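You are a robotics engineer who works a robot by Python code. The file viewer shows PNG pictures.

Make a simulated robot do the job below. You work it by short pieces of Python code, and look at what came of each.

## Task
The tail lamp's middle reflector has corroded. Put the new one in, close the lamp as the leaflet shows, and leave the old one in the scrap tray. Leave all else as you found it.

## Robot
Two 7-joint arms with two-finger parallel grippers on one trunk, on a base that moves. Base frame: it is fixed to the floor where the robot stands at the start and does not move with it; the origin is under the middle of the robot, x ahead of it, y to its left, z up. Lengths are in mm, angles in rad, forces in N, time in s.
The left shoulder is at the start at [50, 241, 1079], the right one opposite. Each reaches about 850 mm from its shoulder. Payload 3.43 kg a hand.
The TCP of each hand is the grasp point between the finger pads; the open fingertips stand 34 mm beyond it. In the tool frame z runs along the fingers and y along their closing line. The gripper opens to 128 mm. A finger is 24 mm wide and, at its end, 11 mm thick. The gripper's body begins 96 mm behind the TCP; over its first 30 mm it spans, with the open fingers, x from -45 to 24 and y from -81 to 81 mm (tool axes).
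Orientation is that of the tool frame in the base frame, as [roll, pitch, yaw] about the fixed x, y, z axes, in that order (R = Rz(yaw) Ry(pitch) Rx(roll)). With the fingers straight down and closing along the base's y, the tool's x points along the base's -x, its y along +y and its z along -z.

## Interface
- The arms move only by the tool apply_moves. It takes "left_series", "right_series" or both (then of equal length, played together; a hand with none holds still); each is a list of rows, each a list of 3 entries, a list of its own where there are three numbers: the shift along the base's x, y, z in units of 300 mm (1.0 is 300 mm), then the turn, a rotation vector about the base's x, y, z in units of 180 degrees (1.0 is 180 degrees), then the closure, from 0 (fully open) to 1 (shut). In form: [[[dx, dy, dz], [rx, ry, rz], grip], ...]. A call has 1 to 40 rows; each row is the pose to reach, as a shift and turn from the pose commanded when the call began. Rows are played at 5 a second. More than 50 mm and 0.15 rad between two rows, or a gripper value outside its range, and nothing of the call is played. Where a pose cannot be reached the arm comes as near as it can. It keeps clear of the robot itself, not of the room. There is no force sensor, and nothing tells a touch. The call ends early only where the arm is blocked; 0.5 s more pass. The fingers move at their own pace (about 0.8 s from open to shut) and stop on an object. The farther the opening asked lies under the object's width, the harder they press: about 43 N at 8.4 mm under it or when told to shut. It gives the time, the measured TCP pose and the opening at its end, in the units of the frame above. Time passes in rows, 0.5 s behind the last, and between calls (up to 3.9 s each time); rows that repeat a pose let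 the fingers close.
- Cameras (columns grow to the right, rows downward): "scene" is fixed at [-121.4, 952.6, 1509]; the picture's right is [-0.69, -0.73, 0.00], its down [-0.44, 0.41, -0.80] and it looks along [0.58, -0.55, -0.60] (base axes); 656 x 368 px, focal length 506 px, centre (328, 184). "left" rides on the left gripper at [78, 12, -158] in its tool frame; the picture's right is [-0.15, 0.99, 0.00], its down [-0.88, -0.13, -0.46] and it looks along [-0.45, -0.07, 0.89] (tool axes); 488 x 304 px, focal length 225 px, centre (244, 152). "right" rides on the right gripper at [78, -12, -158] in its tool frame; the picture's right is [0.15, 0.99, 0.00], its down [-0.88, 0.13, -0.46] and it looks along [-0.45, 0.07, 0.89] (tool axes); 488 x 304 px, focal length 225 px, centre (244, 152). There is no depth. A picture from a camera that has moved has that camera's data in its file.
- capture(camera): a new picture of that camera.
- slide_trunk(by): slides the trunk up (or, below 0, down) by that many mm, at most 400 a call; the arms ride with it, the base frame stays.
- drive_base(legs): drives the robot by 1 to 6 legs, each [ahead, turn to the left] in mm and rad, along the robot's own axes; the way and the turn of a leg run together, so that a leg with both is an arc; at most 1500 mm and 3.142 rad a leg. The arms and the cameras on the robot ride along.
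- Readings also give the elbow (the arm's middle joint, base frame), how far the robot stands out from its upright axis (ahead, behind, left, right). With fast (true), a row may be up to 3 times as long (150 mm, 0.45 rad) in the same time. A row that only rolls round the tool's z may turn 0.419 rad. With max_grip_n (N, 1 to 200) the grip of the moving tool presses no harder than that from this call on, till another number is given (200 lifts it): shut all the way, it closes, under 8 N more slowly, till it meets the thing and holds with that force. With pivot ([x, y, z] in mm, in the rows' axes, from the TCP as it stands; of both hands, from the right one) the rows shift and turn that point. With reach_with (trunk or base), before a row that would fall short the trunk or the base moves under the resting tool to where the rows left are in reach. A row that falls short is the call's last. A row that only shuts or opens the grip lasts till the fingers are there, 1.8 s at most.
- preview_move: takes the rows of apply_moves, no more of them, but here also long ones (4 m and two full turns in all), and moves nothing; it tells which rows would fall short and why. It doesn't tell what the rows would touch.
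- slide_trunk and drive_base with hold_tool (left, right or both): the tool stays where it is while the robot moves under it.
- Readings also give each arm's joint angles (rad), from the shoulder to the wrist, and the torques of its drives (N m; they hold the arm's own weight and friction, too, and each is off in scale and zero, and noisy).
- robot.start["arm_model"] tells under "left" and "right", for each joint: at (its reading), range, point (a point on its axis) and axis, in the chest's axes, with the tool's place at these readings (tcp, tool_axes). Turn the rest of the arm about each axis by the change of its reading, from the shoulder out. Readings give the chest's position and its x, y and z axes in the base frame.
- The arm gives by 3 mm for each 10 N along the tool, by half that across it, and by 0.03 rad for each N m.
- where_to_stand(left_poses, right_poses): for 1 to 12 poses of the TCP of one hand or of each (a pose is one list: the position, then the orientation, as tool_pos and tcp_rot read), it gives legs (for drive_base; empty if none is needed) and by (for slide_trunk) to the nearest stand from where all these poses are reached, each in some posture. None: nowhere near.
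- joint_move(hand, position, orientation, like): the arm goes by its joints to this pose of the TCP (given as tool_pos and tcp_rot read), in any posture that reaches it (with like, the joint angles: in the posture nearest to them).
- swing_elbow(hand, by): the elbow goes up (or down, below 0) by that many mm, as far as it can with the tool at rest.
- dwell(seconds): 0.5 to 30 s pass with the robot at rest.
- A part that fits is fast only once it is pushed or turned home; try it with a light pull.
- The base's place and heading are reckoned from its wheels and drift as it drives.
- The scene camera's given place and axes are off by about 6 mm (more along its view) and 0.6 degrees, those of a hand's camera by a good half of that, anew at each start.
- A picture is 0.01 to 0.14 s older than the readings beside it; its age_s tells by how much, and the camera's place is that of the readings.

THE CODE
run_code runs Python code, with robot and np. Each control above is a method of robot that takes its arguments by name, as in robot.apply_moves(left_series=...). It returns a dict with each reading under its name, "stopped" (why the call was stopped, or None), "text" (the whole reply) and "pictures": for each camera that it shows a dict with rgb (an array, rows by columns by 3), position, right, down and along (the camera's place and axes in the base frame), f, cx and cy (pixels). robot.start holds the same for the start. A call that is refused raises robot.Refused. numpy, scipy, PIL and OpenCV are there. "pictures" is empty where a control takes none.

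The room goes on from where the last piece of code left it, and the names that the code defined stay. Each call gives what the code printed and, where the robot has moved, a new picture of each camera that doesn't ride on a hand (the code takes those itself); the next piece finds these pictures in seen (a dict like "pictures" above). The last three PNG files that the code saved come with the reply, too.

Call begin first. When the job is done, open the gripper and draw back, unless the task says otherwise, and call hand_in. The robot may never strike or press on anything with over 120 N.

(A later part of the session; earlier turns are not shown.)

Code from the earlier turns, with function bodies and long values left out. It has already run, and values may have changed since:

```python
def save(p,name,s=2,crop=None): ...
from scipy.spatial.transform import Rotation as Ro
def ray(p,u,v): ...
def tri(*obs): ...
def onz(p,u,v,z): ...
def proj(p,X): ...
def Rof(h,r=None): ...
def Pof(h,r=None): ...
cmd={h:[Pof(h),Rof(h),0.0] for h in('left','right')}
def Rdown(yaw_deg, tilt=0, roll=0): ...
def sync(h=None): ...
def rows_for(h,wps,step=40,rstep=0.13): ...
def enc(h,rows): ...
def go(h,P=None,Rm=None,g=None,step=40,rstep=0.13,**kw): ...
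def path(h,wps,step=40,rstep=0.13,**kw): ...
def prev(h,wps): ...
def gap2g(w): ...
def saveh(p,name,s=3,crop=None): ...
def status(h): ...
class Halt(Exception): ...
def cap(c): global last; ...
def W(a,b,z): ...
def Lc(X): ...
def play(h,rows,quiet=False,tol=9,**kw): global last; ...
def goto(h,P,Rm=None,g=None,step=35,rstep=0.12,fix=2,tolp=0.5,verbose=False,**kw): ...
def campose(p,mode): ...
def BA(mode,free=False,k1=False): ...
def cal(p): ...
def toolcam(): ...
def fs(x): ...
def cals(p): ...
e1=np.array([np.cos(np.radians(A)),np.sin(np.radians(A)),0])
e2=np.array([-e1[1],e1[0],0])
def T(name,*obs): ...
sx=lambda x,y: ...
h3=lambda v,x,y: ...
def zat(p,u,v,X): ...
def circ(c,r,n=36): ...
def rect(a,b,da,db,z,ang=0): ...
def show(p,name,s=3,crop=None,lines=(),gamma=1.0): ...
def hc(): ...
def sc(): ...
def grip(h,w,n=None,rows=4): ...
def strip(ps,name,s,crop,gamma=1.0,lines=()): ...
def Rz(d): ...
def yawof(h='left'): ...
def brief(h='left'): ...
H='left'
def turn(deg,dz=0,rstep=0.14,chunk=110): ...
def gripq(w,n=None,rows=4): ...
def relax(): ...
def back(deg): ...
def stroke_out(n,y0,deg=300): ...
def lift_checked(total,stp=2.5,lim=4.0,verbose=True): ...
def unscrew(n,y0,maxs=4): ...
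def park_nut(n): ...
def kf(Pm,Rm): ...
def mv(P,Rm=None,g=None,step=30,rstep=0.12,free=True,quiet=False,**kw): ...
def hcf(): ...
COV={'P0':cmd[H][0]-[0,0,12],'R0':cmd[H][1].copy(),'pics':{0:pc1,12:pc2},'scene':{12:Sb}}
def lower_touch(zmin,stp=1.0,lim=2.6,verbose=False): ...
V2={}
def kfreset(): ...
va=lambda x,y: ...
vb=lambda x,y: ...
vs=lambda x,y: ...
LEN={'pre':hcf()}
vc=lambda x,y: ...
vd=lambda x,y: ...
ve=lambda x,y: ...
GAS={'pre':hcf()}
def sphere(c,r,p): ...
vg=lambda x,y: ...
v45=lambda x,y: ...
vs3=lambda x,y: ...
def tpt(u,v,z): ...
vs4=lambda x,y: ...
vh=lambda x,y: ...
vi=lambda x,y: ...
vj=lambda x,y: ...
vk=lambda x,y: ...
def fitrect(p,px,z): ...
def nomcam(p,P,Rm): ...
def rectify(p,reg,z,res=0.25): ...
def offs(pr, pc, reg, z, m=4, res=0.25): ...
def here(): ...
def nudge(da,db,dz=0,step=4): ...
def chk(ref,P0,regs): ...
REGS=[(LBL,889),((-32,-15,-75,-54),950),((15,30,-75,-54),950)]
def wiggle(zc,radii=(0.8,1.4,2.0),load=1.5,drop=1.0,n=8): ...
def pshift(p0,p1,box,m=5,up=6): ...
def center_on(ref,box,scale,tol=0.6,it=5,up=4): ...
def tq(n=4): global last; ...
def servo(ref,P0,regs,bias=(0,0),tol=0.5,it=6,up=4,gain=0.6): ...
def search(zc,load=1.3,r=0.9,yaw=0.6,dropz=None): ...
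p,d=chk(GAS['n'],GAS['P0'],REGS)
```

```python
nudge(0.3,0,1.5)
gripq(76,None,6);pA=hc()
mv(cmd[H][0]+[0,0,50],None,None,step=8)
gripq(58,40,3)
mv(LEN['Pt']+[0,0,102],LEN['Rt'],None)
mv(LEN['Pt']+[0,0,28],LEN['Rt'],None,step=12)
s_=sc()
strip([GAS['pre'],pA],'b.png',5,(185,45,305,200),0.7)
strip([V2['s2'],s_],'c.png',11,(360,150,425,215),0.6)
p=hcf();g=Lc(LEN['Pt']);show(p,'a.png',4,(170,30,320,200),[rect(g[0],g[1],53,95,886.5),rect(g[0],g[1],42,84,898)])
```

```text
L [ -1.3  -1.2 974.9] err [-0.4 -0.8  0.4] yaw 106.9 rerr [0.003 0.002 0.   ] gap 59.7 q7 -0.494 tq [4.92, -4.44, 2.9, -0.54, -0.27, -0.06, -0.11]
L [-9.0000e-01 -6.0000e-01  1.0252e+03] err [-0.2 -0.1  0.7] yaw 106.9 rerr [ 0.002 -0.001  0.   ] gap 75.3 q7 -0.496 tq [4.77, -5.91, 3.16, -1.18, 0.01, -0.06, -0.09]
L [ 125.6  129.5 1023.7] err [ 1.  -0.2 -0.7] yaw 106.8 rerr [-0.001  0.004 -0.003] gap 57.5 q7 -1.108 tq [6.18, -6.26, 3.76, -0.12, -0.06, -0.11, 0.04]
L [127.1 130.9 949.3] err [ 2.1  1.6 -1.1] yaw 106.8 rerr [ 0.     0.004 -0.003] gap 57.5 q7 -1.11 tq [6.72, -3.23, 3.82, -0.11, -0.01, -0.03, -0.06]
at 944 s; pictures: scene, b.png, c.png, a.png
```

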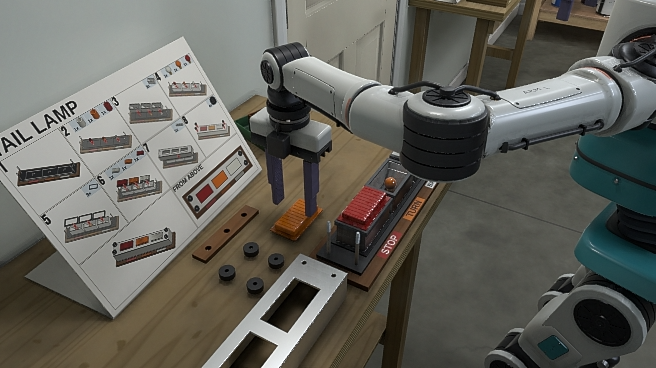

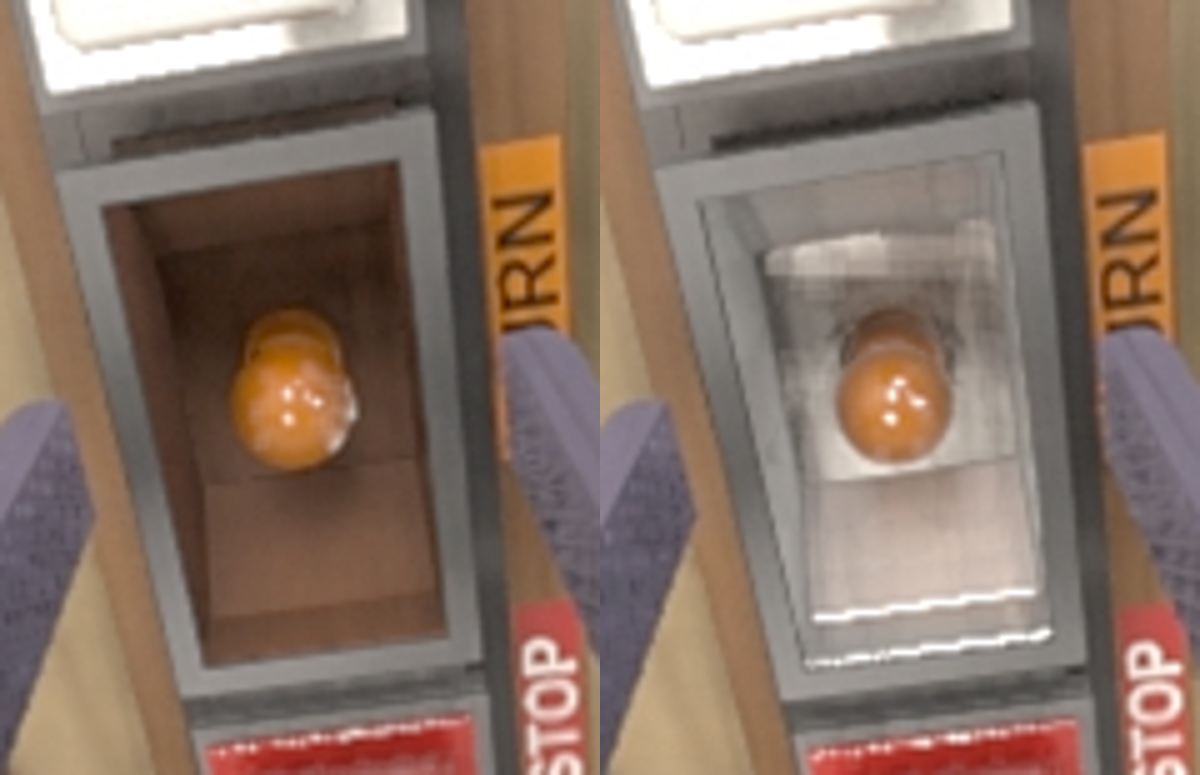

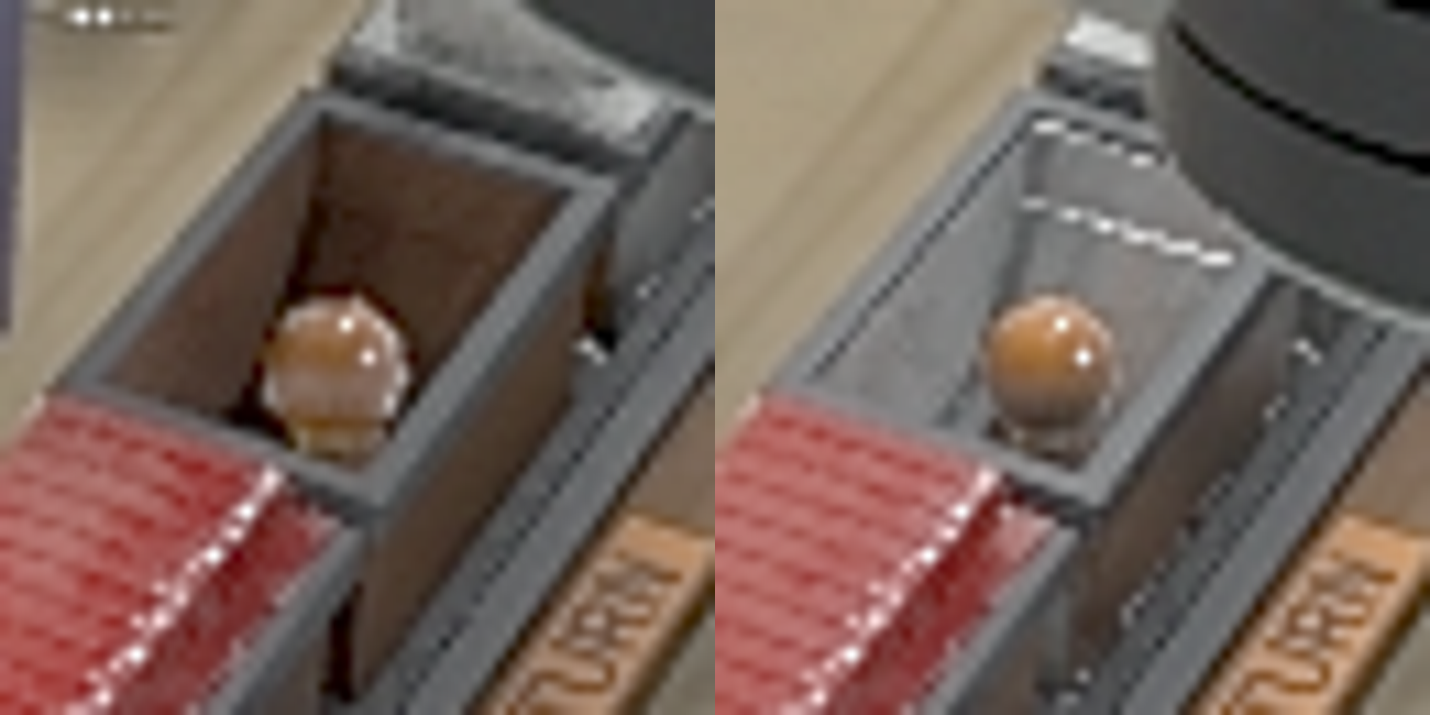

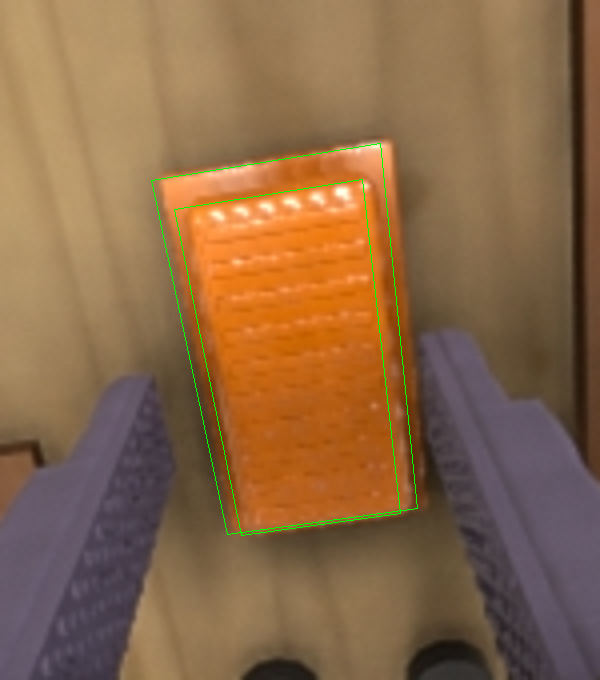

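```python
mv(LEN['Pt']+[0,0,0.7]-1.0*e1,LEN['Rt'],None,step=4)
def center_on(ref,box,scale,tol=0.6,it=4,up=4,gain=0.55):
    for i in range(it+1):
        p=cap(H);(du,dv),q=pshift(ref,p,box);print('px',du,dv,q)
        if max(abs(du),abs(dv))<tol or i==it: return p
        dt=np.array([-(0.15*du+1.0*dv),0.99*du-0.14*dv,0])*scale*gain
        base=cmd[H][0]+cmd[H][1]@dt
        path(H,[(base+[0,0,up],None,None,2.5),(base+[0,0,up],None,None),(base,None,None,1.4),(base,None,None)],quiet=True)
p=center_on(LEN['open_t'],(202,66,275,100),0.85,tol=0.7)
gripq(0,18,7);brief();pA=hc()
mv(cmd[H][0]+[0,0,15],None,None,step=4);pB=hc()
print(pshift(LEN['held_t'],pB,(200,66,275,90)),pshift(LEN['pics'][0],pB,(215,80,265,100)))
strip([LEN['pics'][0],LEN['held_t'],pB],'b.png',4.2,(185,50,305,200),0.9)
```

```text
L [124.4 131.  922.9] err [ 0.4  1.1 -0.2] yaw 106.8 rerr [ 0.     0.004 -0.003] gap 57.5 q7 -1.105 tq [6.5, -2.98, 4.02, -0.62, 0.0, -0.06, -0.06]
px -0.67 0.0 0.99
L [124.7 130.7 923. ] err [ 0.6  0.7 -0. ] yaw 106.8 rerr [-0.002  0.002 -0.002] gap 43.0 q7 -1.105 tq [6.63, -2.95, 3.95, -0.27, 0.06, -0.08, -0.01]
L [122.6 130.2 936.9] err [-1.2 -0.4 -1.1] yaw 106.8 rerr [-0.005  0.    -0.002] gap 43.0 q7 -1.105 tq [6.89, -2.98, 4.15, -0.28, 0.11, 0.02, -0.06]
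((1.0, 0.0), 0.93) ((1.0, -0.17), 0.78)
at 950 s; pictures: scene, b.png
```

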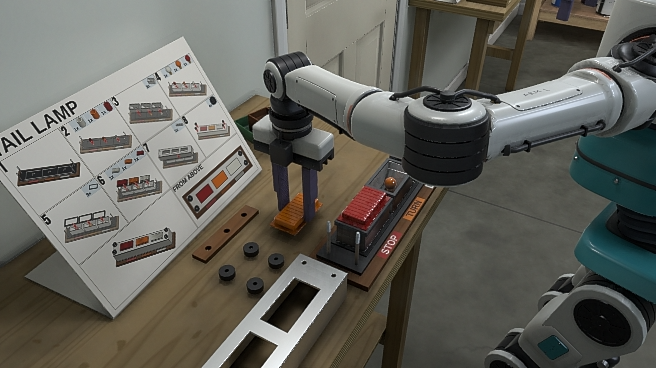

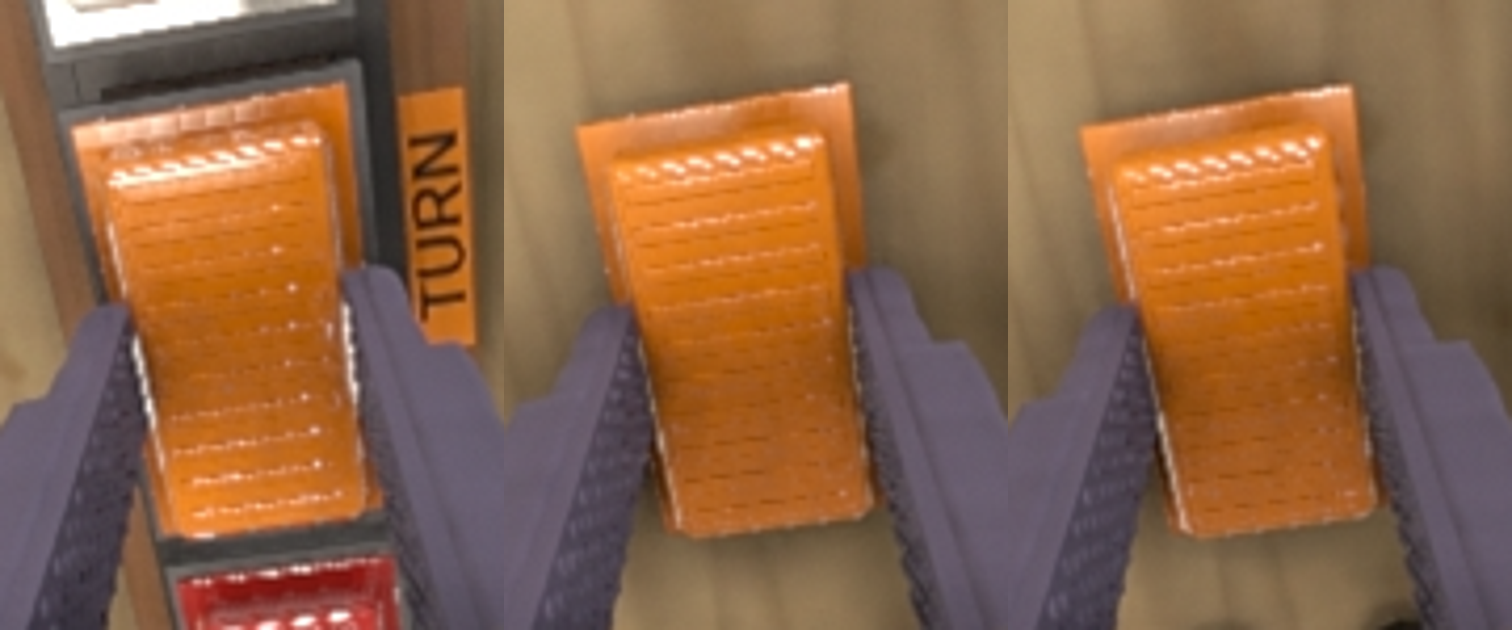

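```python
mv(np.array([*cmd[H][0][:2],1030]),None,None,step=15)
mv(LEN['P0']+[0,0,43],LEN['R0'],None,step=20)
mv(LEN['P0']+[0,0,20],LEN['R0'],None,step=5)
mv(LEN['P0']+[0,0,8],LEN['R0'],None,step=3)
LEN['n']=nomcam(LEN['pics'][0],LEN['P0'],LEN['R0'])
p,ok=servo(LEN['n'],LEN['P0'],REGS)
t=lower_touch(984.5,stp=1.0,verbose=True,lim=2.2)
p,d=chk(LEN['n'],LEN['P0'],REGS)
strip([LEN['pics'][0],p],'b.png',5,(185,45,305,200),0.7)
```

```text
L [ 123.8  129.9 1030.6] err [ 0.3 -0.2  0.6] yaw 106.8 rerr [-0.005  0.001 -0.002] gap 43.0 q7 -1.107 tq [6.65, -5.65, 4.0, -0.52, 0.01, -0.01, -0.03]
L [-5.0000e-01  1.5000e+00  1.0292e+03] err [-0.4  1.4 -0.8] yaw 106.9 rerr [ 0.    -0.002  0.   ] gap 43.0 q7 -0.497 tq [4.76, -4.31, 3.44, -0.72, 0.09, -0.13, 0.03]
L [-2.5000e+00 -3.0000e-01  1.0078e+03] err [-1.8 -0.9  0.8] yaw 106.8 rerr [-0.     0.    -0.002] gap 43.0 q7 -0.492 tq [5.04, -3.11, 3.36, -0.76, 0.01, -0.07, -0.02]
L [ -1.   -1.3 995. ] err [-0.1 -1.4  0. ] yaw 106.8 rerr [-0.002 -0.002 -0.002] gap 43.0 q7 -0.496 tq [4.84, -2.57, 3.09, -0.32, -0.08, -0.08, -0.01]
needed move [([0.6, 0.45], 0.99), ([0.35, 0.7], 0.99), ([0.35, 0.7], 1.0)]
needed move [([0.3, 0.3], 0.98), ([0.3, 0.3], 0.99), ([0.05, 0.55], 0.99)]
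L [-4.000e-01  1.000e+00  9.943e+02] err [-0.3  0.8  0.3] yaw 106.8 rerr [ 0.001 -0.002 -0.001] gap 43.0 q7 -0.497 tq [4.97, -1.93, 3.47, -0.21, -0.03, -0.08, -0.07]
L [ -1.9   1.2 994.4] err [-1.7  0.5  1.4] yaw 106.8 rerr [ 0.001  0.001 -0.001] gap 43.0 q7 -0.497 tq [5.37, -2.71, 3.64, -0.31, 0.11, -0.02, -0.05]
L [-8.000e-01 -1.000e-01  9.928e+02] err [-0.3 -0.4  0.8] yaw 106.8 rerr [ 0.001  0.001 -0.001] gap 43.0 q7 -0.497 tq [5.13, -2.07, 2.95, -0.27, -0.03, -0.08, -0.05]
L [-1.000e-01  4.000e-01  9.912e+02] err [0.2 0.3 0.2] yaw 106.9 rerr [-0.002  0.002  0.001] gap 43.0 q7 -0.501 tq [4.88, -2.76, 3.17, -0.61, -0.08, -0.05, -0.04]
L [-0.000e+00 -8.000e-01  9.898e+02] err [ 0.6 -0.8 -0.2] yaw 106.9 rerr [-0.001  0.     0.001] gap 43.0 q7 -0.497 tq [4.74, -2.71, 3.04, -0.29, -0.08, -0.12, 0.0]
L [-3.000e-01  2.000e-01  9.883e+02] err [ 0.1  0.  -0.7] yaw 106.8 rerr [-0.001 -0.002 -0.001] gap 43.0 q7 -0.499 tq [4.55, -1.65, 3.27, -0.05, -0.07, -0.09, -0.05]
L [ 3.000e-01 -1.000e-01  9.869e+02] err [ 0.7 -0.1 -1.1] yaw 106.8 rerr [-0.001 -0.002 -0.001] gap 43.0 q7 -0.499 tq [5.03, -1.5, 3.18, -0.43, -0.07, -0.12, 0.02]
L [ 3.000e-01 -1.000e-01  9.869e+02] err [ 0.7 -0.1 -0.1] yaw 106.8 rerr [-0.001 -0.002 -0.001] gap 43.0 q7 -0.499 tq [4.97, -1.54, 3.25, 0.12, -0.07, -0.11, 0.01]
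L [6.00e-01 1.00e-01 9.87e+02] err [1.  0.2 1. ] yaw 106.8 rerr [-0.001 -0.002 -0.001] gap 43.0 q7 -0.499 tq [5.2, -1.78, 3.26, -0.42, 0.12, 0.02, -0.07]
L [6.00e-01 1.00e-01 9.87e+02] err [1.  0.2 2. ] yaw 106.8 rerr [-0.001 -0.002 -0.001] gap 43.0 q7 -0.499 tq [3.65, -2.92, 2.47, -0.42, 0.08, -0.19, -0.06]
L [6.00e-01 1.00e-01 9.87e+02] err [1.  0.2 2.5] yaw 106.8 rerr [-0.002 -0.    -0.001] gap 43.0 q7 -0.501 tq [3.25, -3.23, 1.87, -0.39, 0.0, -0.33, -0.09]
touch at 987.0 cmd 984.5
needed move [([0.3, -0.7], 0.99), ([-0.2, 0.05], 0.99), ([-0.95, 0.05], 1.0)]
at 964 s; pictures: scene, b.png
```

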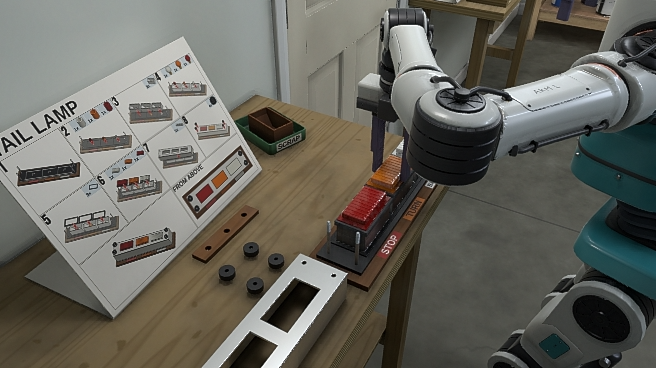

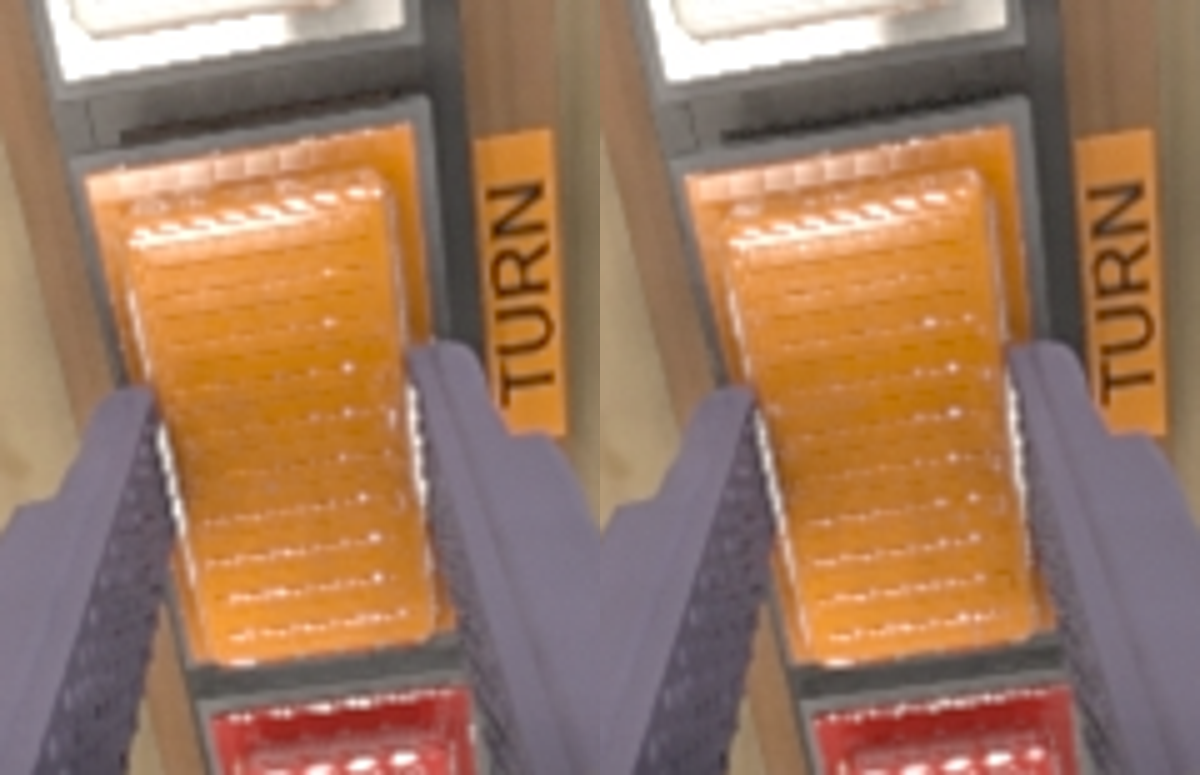

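```python
nudge(0,0,2.2)
gripq(58,None,5)
mv(cmd[H][0]+[0,0,50],None,None,step=8)
gripq(104,40,5)
mv(COV['Pt']+[0,0,112],COV['Rt'],None,step=25)
mv(COV['Pt']+[0,0,60],COV['Rt'],None,step=12);status(H)
s_=sc();strip([V2['s'],s_],'c.png',6,(320,125,450,270),0.6)
p=hcf();g=Lc(COV['Pt']);show(p,'a.png',3,None,[rect(g[0],g[1],84,399,934)])
```

```text
L [6.00e-01 1.00e-01 9.87e+02] err [1.  0.2 0.3] yaw 106.8 rerr [-0.002 -0.    -0.001] gap 43.0 q7 -0.499 tq [4.62, -1.73, 2.72, 0.1, -0.09, -0.2, 0.0]
L [2.0000e-01 1.0000e+00 1.0382e+03] err [0.3 0.9 1.5] yaw 106.8 rerr [-0.001 -0.002 -0.001] gap 58.2 q7 -0.496 tq [5.3, -3.29, 3.19, -1.25, 0.01, 0.02, -0.09]
L [   6.   441.2 1034.3] err [ 1.3  1.5 -0.8] yaw 106.8 rerr [-0.003 -0.003 -0.002] gap 103.6 q7 -2.063 tq [1.61, -6.87, 2.52, 1.96, -0.06, 0.0, 0.04]
L [  4.1 439.7 984.3] err [-0.1 -0.5  1.2] yaw 106.8 rerr [-0.003 -0.001 -0.002] gap 103.6 q7 -2.03 tq [1.37, -5.36, 2.5, 0.24, 0.07, -0.08, -0.03]
left pos [224.3 768.7 984.3] err [-0.1 -0.4  1. ] rerr [-0.003 -0.001 -0.001] gap 103.6 q [1.785, 1.737, -1.662, 0.986, -1.667, 1.655, -2.03] elb [21.8, 548.1, 1197.4] t 975.8
at 976 s; pictures: scene, c.png, a.png
```

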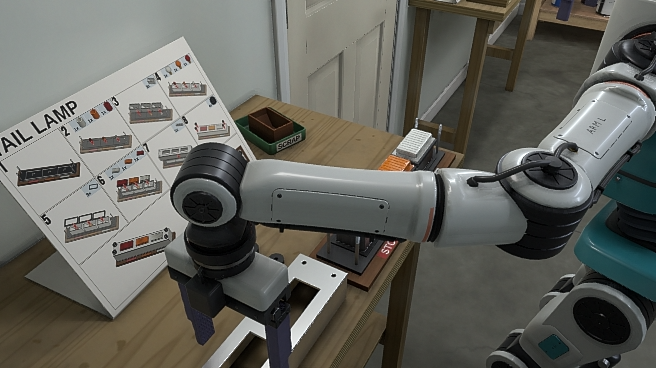

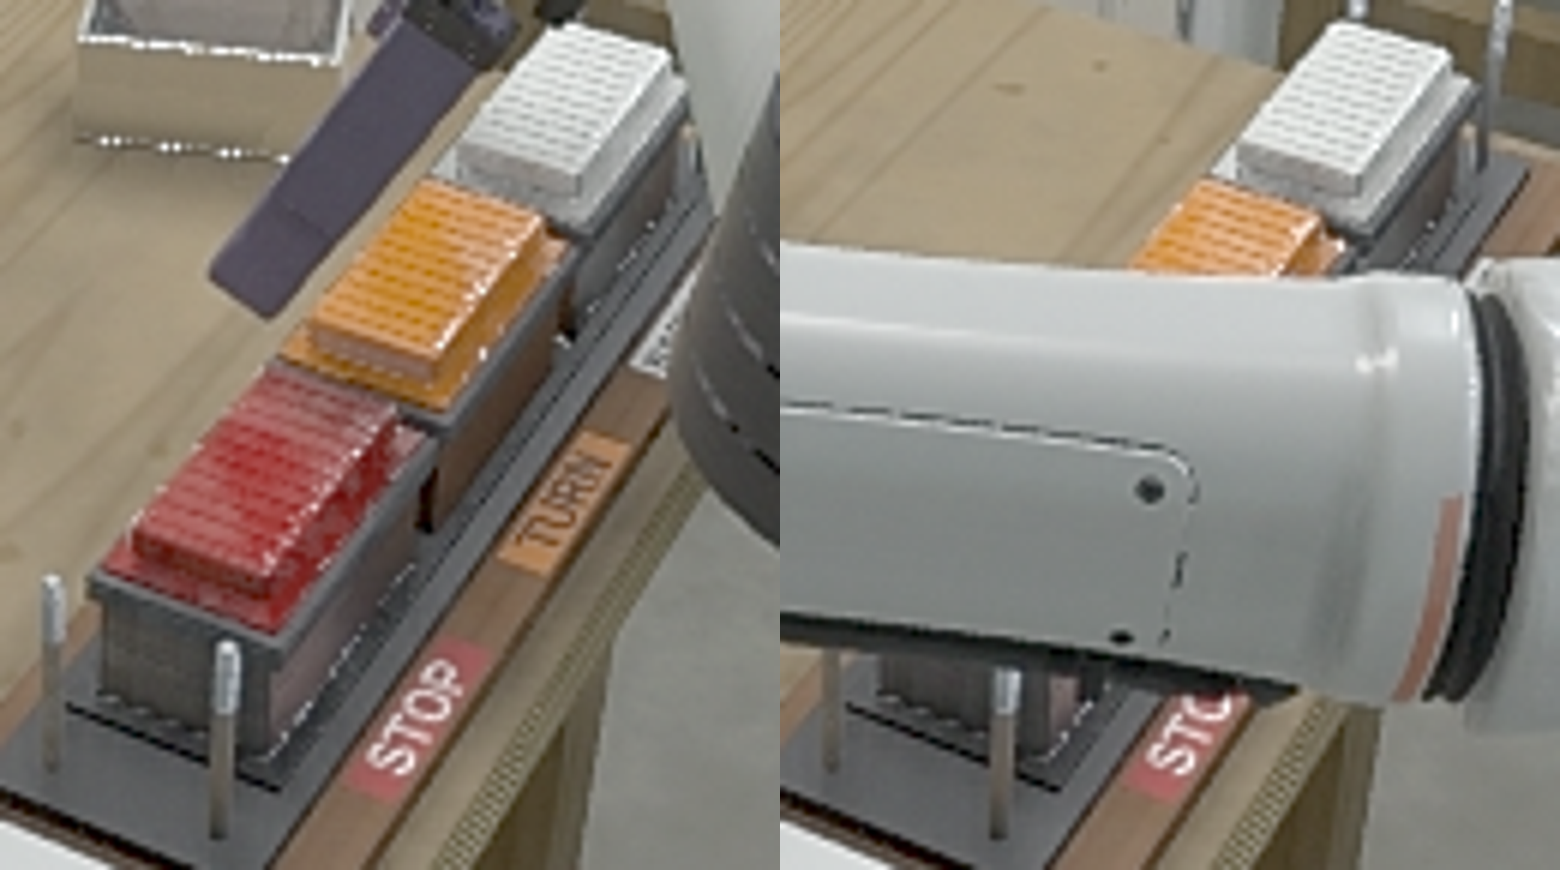

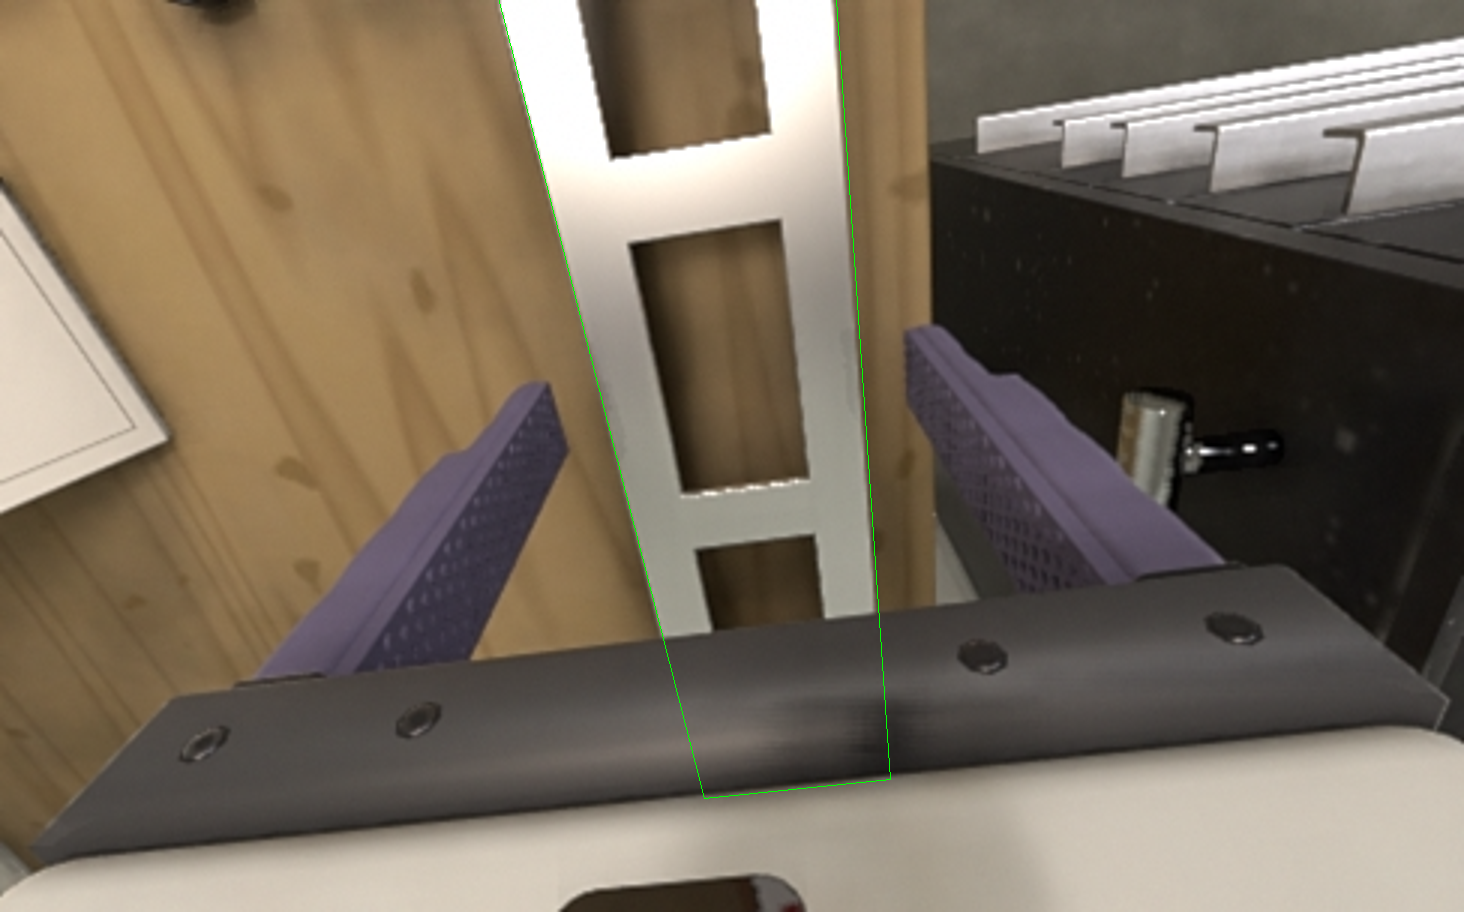

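```python
mv(COV['Pt']+[0,0,0.3],COV['Rt'],None,step=8)
p=center_on(COV['open_t'],(180,40,280,110),0.7,tol=0.7)
gripq(0,40,7);brief();pA=hc()
mv(cmd[H][0]+[0,0,15],None,None,step=4);pB=hc()
for ref in (COV['held_t'],COV['pics'][95]):
    print([pshift(ref,pB,b) for b in ((182,50,198,66),(256,40,272,56),(192,92,206,106),(260,82,274,96),(216,196,230,208))])
strip([COV['pics'][95],COV['held_t'],pB],'b.png',3.3,(160,0,310,215),1.0)
```

```text
L [  4.5 438.1 923.8] err [ 0.7 -1.9  0.4] yaw 106.9 rerr [-0.004  0.001  0.   ] gap 103.6 q7 -2.026 tq [1.44, -2.72, 2.85, -0.48, 0.08, -0.08, -0.06]
px -0.67 1.0 1.0
px -0.5 -0.67 0.99
L [  5.  439.9 921.9] err [ 0.3  0.  -1.6] yaw 106.8 rerr [-0.001 -0.    -0.001] gap 83.9 q7 -2.033 tq [1.7, -1.68, 3.0, -0.42, -0.03, -0.03, -0.01]
L [  4.5 441.1 937.1] err [-0.5  1.  -1.4] yaw 106.8 rerr [-0.001 -0.    -0.001] gap 83.9 q7 -2.028 tq [2.08, -1.52, 3.56, 0.12, -0.03, 0.05, -0.02]
[((-0.67, -0.67), 0.99), ((-0.17, -0.83), 1.0), ((-0.67, -0.5), 1.0), ((-0.17, -0.67), 1.0), ((-0.17, 0.0), 0.98)]
[((-0.67, -0.67), 0.97), ((0.0, -1.0), 0.97), ((-0.5, -0.67), 0.97), ((-0.17, -0.67), 0.96), ((0.33, 0.33), 0.91)]
at 982 s; pictures: scene, b.png
```

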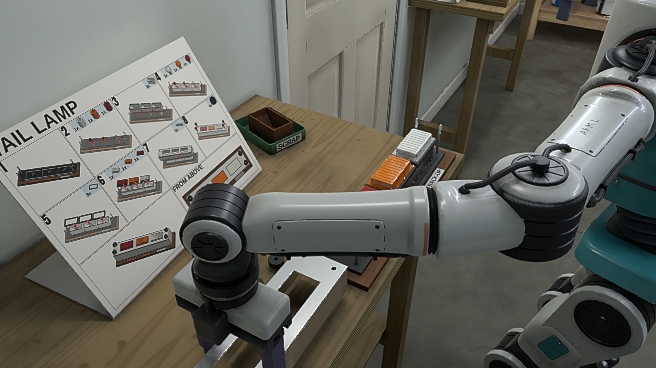

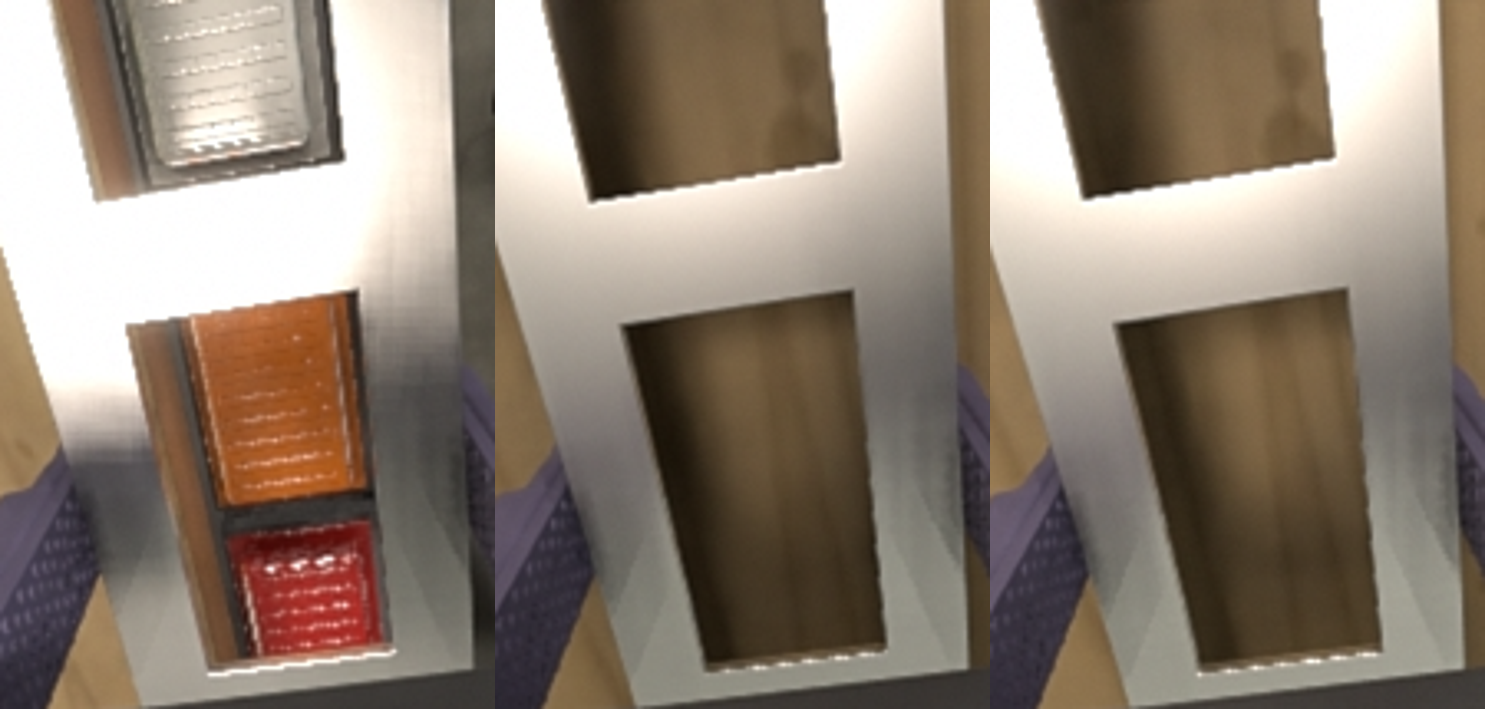

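```python
mv(np.array([*cmd[H][0][:2],1038]),None,None,step=15)
mv(COV['P0']+[0,0,95]+0.4*e2,COV['R0'],None,step=20);status(H)
last=robot.swing_elbow(hand='left',by=35);status(H)
mv(COV['P0']+[0,0,72]+0.4*e2,COV['R0'],None,step=5);p72=hc();s72=sc()
strip([COV['pics'][72],p72],'a.png',4,(160,0,330,215),0.8)
strip([COV['scene'][72],s72],'b.png',8,(300,175,395,290),0.7)
```

```text
L [   4.2  438.6 1038.1] err [ 0.  -1.7  0.1] yaw 106.8 rerr [-0.002  0.001 -0.001] gap 83.9 q7 -2.053 tq [2.27, -2.25, 3.1, 1.79, -0.11, 0.04, -0.05]
L [-0.0000e+00  7.0000e-01  1.0385e+03] err [0.2 0.5 0.3] yaw 106.9 rerr [0.003 0.001 0.   ] gap 83.9 q7 -0.482 tq [5.61, -0.42, 3.67, -0.84, 0.03, -0.04, -0.06]
left pos [ 347.7  347.4 1038.5] err [0.1 0.4 0.2] rerr [0.002 0.001 0.   ] gap 83.9 q [1.628, 1.382, -1.386, 2.159, -1.426, 1.768, -0.482] elb [127.2, 541.1, 1213.3] t 989.7
left pos [ 348.   347.9 1038.4] err [0.4 0.9 0.1] rerr [0.002 0.001 0.002] gap 83.9 q [1.648, 1.386, -1.426, 2.162, -1.436, 1.749, -0.487] elb [126.9, 538.2, 1218.8] t 990.8
L [-1.500e+00 -3.000e-01  1.014e+03] err [-0.9 -0.9 -1.2] yaw 106.9 rerr [0.003 0.001 0.   ] gap 83.9 q7 -0.487 tq [5.68, 0.74, 3.73, -0.42, -0.02, -0.09, -0.03]
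at 992 s; pictures: scene, a.png, b.png
```

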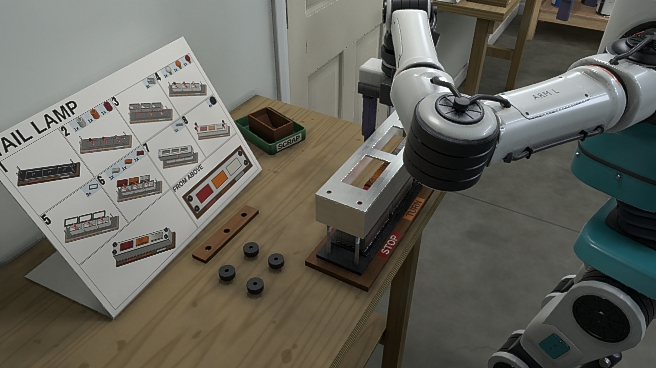

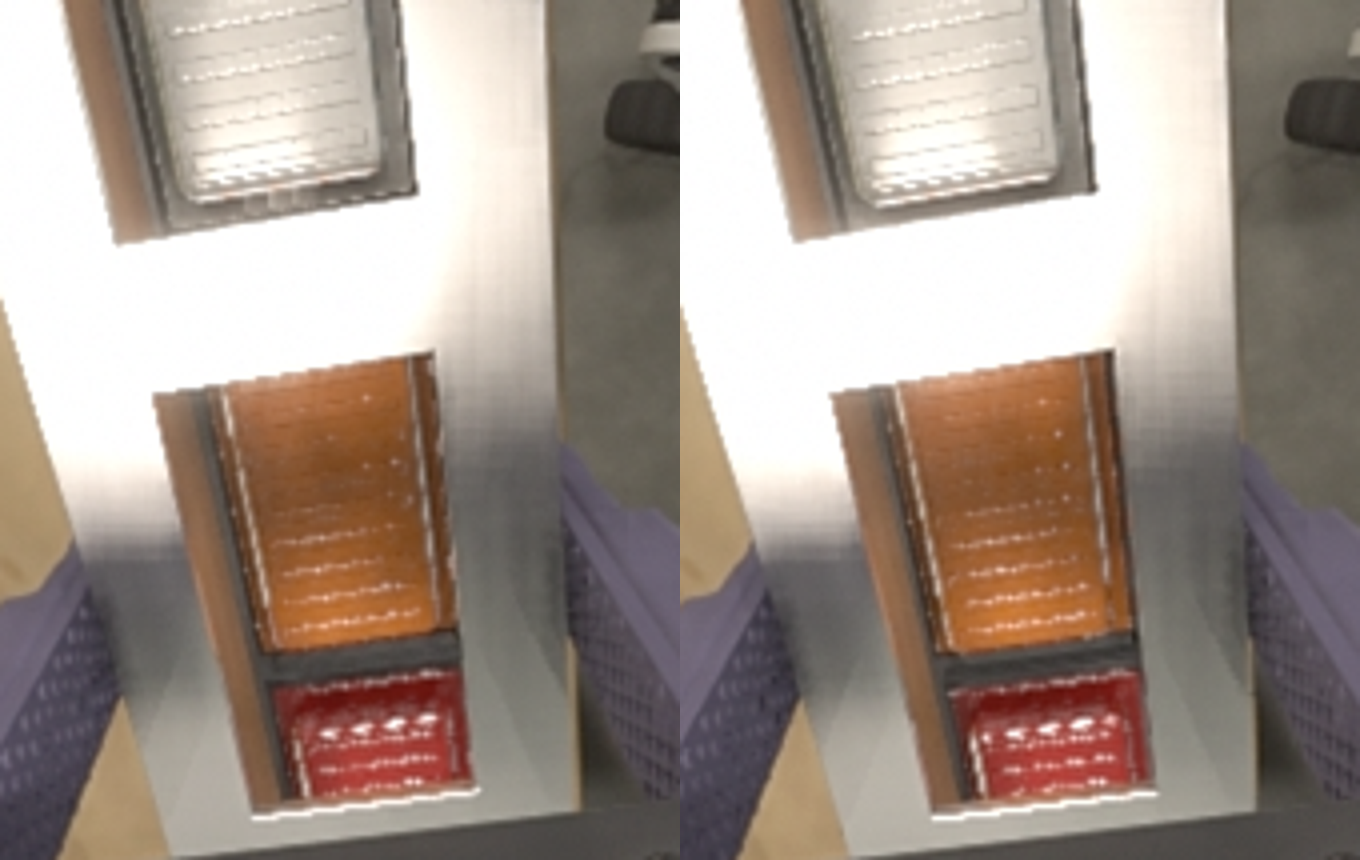

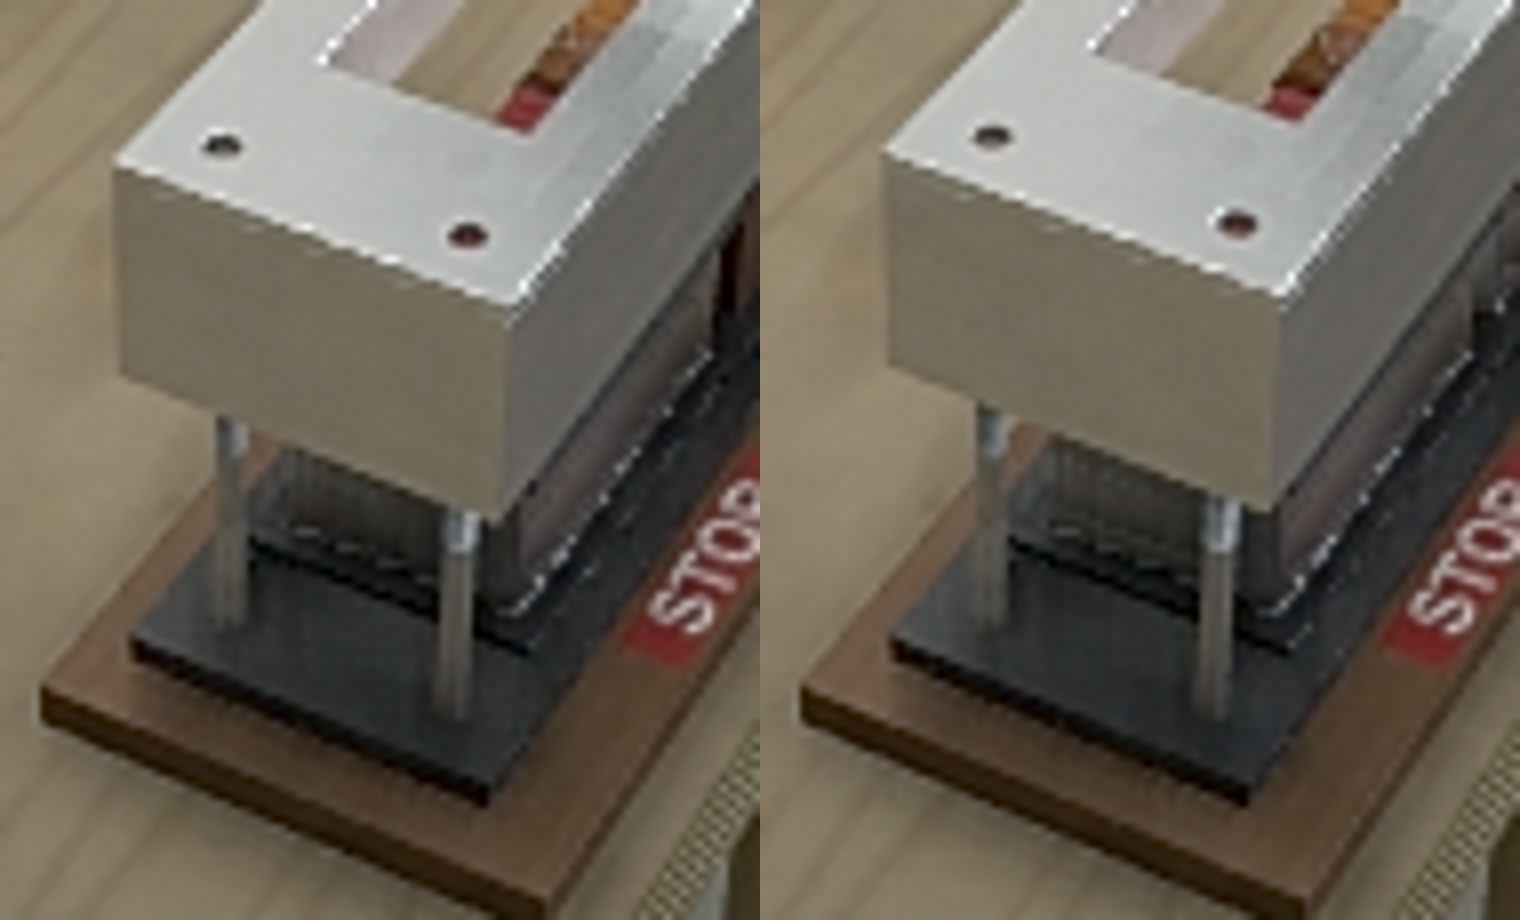

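```python
nudge(0.7,1.1,-42,step=4)
p=hc();s_=sc()
def covchk(dz,p,s_):
    r=COV['pics'][dz]
    print('white',pshift(r,p,(205,5,255,45),m=4),'orange/red',pshift(r,p,(222,125,268,180),m=4),'orange top',pshift(r,p,(210,106,262,125),m=4))
    c_=proj(s_,W(0,185.6,953.5+dz)).astype(int);print('scene holes',pshift(COV['scene'][dz],s_,(c_[0]-22,c_[1]-10,c_[0]+22,c_[1]+12),m=4))
covchk(30,p,s_)
nudge(0,0,-11,step=3);p=hc();s_=sc();covchk(18,p,s_)
strip([COV['pics'][18],p],'a.png',4,(160,0,330,215),0.8)
strip([COV['scene'][18],s_],'b.png',11,(310,200,378,255),0.8)
```

```text
L [ 4.000e-01 -4.000e-01  9.731e+02] err [ 0.7 -1.5  0.2] yaw 107.0 rerr [0.002 0.001 0.002] gap 83.9 q7 -0.496 tq [5.65, 1.66, 3.76, 0.45, 0.0, -0.09, -0.05]
white ((-1.83, -2.0), 0.96) orange/red ((0.5, -2.0), 0.89) orange top ((0.17, -2.5), 0.83)
scene holes ((-0.5, -1.17), 0.98)
L [1.200e+00 8.000e-01 9.627e+02] err [ 1.1 -0.2  0.8] yaw 107.0 rerr [0.004 0.002 0.002] gap 83.9 q7 -0.494 tq [5.57, 1.22, 3.88, 0.08, -0.02, -0.11, -0.05]
white ((-3.5, -2.0), 0.93) orange/red ((0.33, -2.0), 0.85) orange top ((0.0, -2.0), 0.82)
scene holes ((-0.17, -0.83), 0.98)
at 996 s; pictures: scene, a.png, b.png
```

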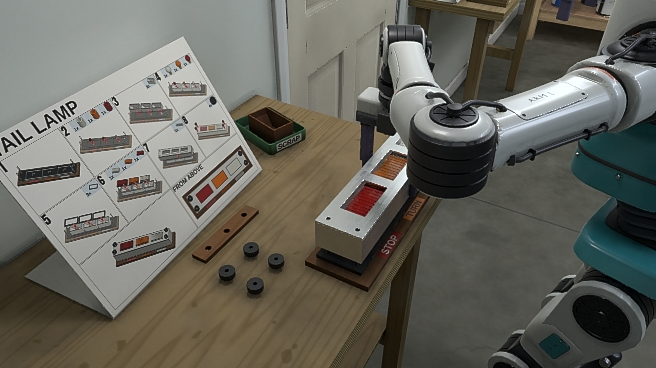

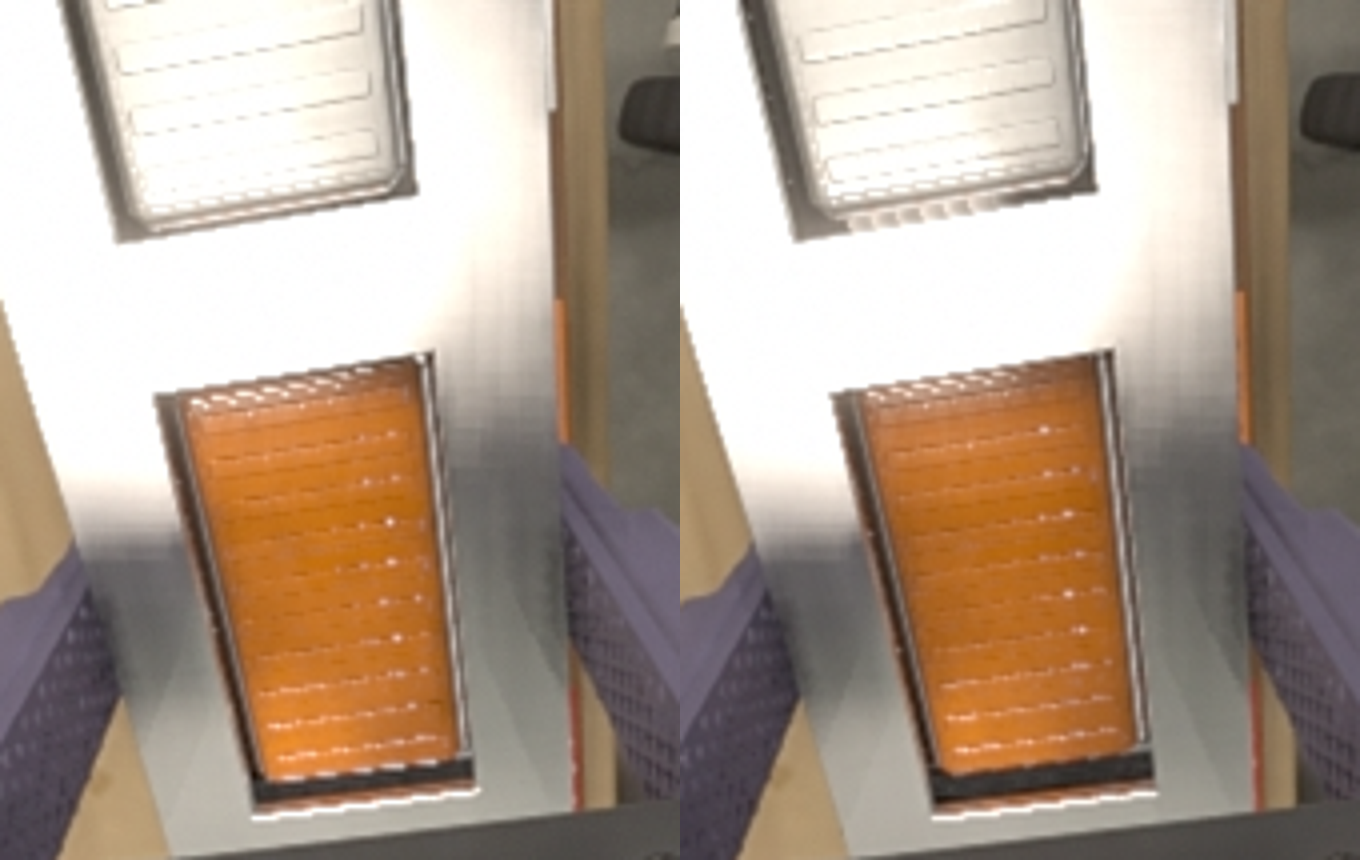

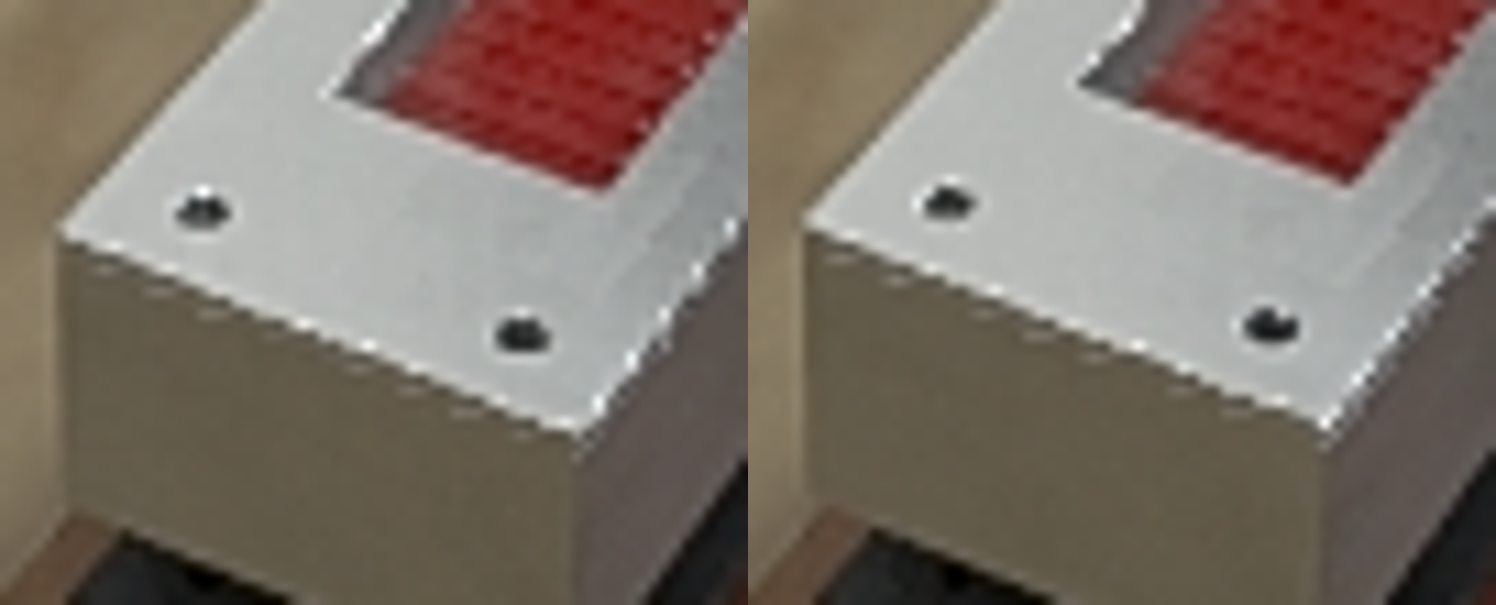

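```python
mv(cmd[H][0]-0.7*e1-0.7*e2,Rz(-0.17)@Ro.from_rotvec([-0.002,-0.001,0]).as_matrix()@cmd[H][1],None,step=3,free=False)
t=lower_touch(955.2,stp=1.2,verbose=True,lim=2.8)
p=hc();s_=sc()
strip([COV['pics'][12],p],'a.png',4,(160,0,330,215),0.8)
strip([COV['scene'][12],s_],'b.png',11,(310,200,378,255),0.8)
```

```text
L [-6.000e-01 -3.000e-01  9.621e+02] err [ 0.2 -0.8  0.2] yaw 106.9 rerr [0.004 0.002 0.003] gap 83.9 q7 -0.492 tq [5.59, 2.15, 3.93, 0.4, -0.02, -0.05, -0.02]
L [-5.000e-01  2.000e-01  9.603e+02] err [ 0.2 -0.3 -0.4] yaw 107.0 rerr [0.004 0.002 0.005] gap 83.9 q7 -0.492 tq [5.31, 0.8, 3.68, -0.12, -0.04, -0.08, -0.08]
L [-1.200e+00  9.000e-01  9.593e+02] err [-0.7  0.1 -0.2] yaw 107.0 rerr [0.004 0.002 0.005] gap 83.9 q7 -0.49 tq [5.4, 0.74, 3.56, 0.14, 0.04, -0.11, -0.06]
L [ 9.000e-01 -3.000e-01  9.588e+02] err [ 1.7 -0.4  0.5] yaw 107.0 rerr [0.004 0.002 0.005] gap 83.9 q7 -0.49 tq [5.54, 0.91, 3.73, -0.02, -0.04, -0.13, -0.04]
L [ 3.000e-01 -1.000e-01  9.574e+02] err [ 1.  -0.4  0.3] yaw 107.0 rerr [0.004 0.002 0.005] gap 83.9 q7 -0.49 tq [5.38, 1.0, 3.66, 0.1, -0.06, -0.08, -0.05]
L [9.000e-01 7.000e-01 9.567e+02] err [1.4 0.6 0.8] yaw 106.9 rerr [0.004 0.002 0.003] gap 83.9 q7 -0.496 tq [5.51, 1.16, 3.66, 0.47, -0.15, -0.1, 0.01]
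L [-5.00e-01  3.00e-01  9.55e+02] err [ 0.1 -0.2 -0.2] yaw 107.0 rerr [0.004 0.002 0.005] gap 83.9 q7 -0.49 tq [5.34, 1.37, 3.69, 0.49, -0.03, -0.09, 0.01]
no touch, z 955.0
at 999 s; pictures: scene, a.png, b.png
```

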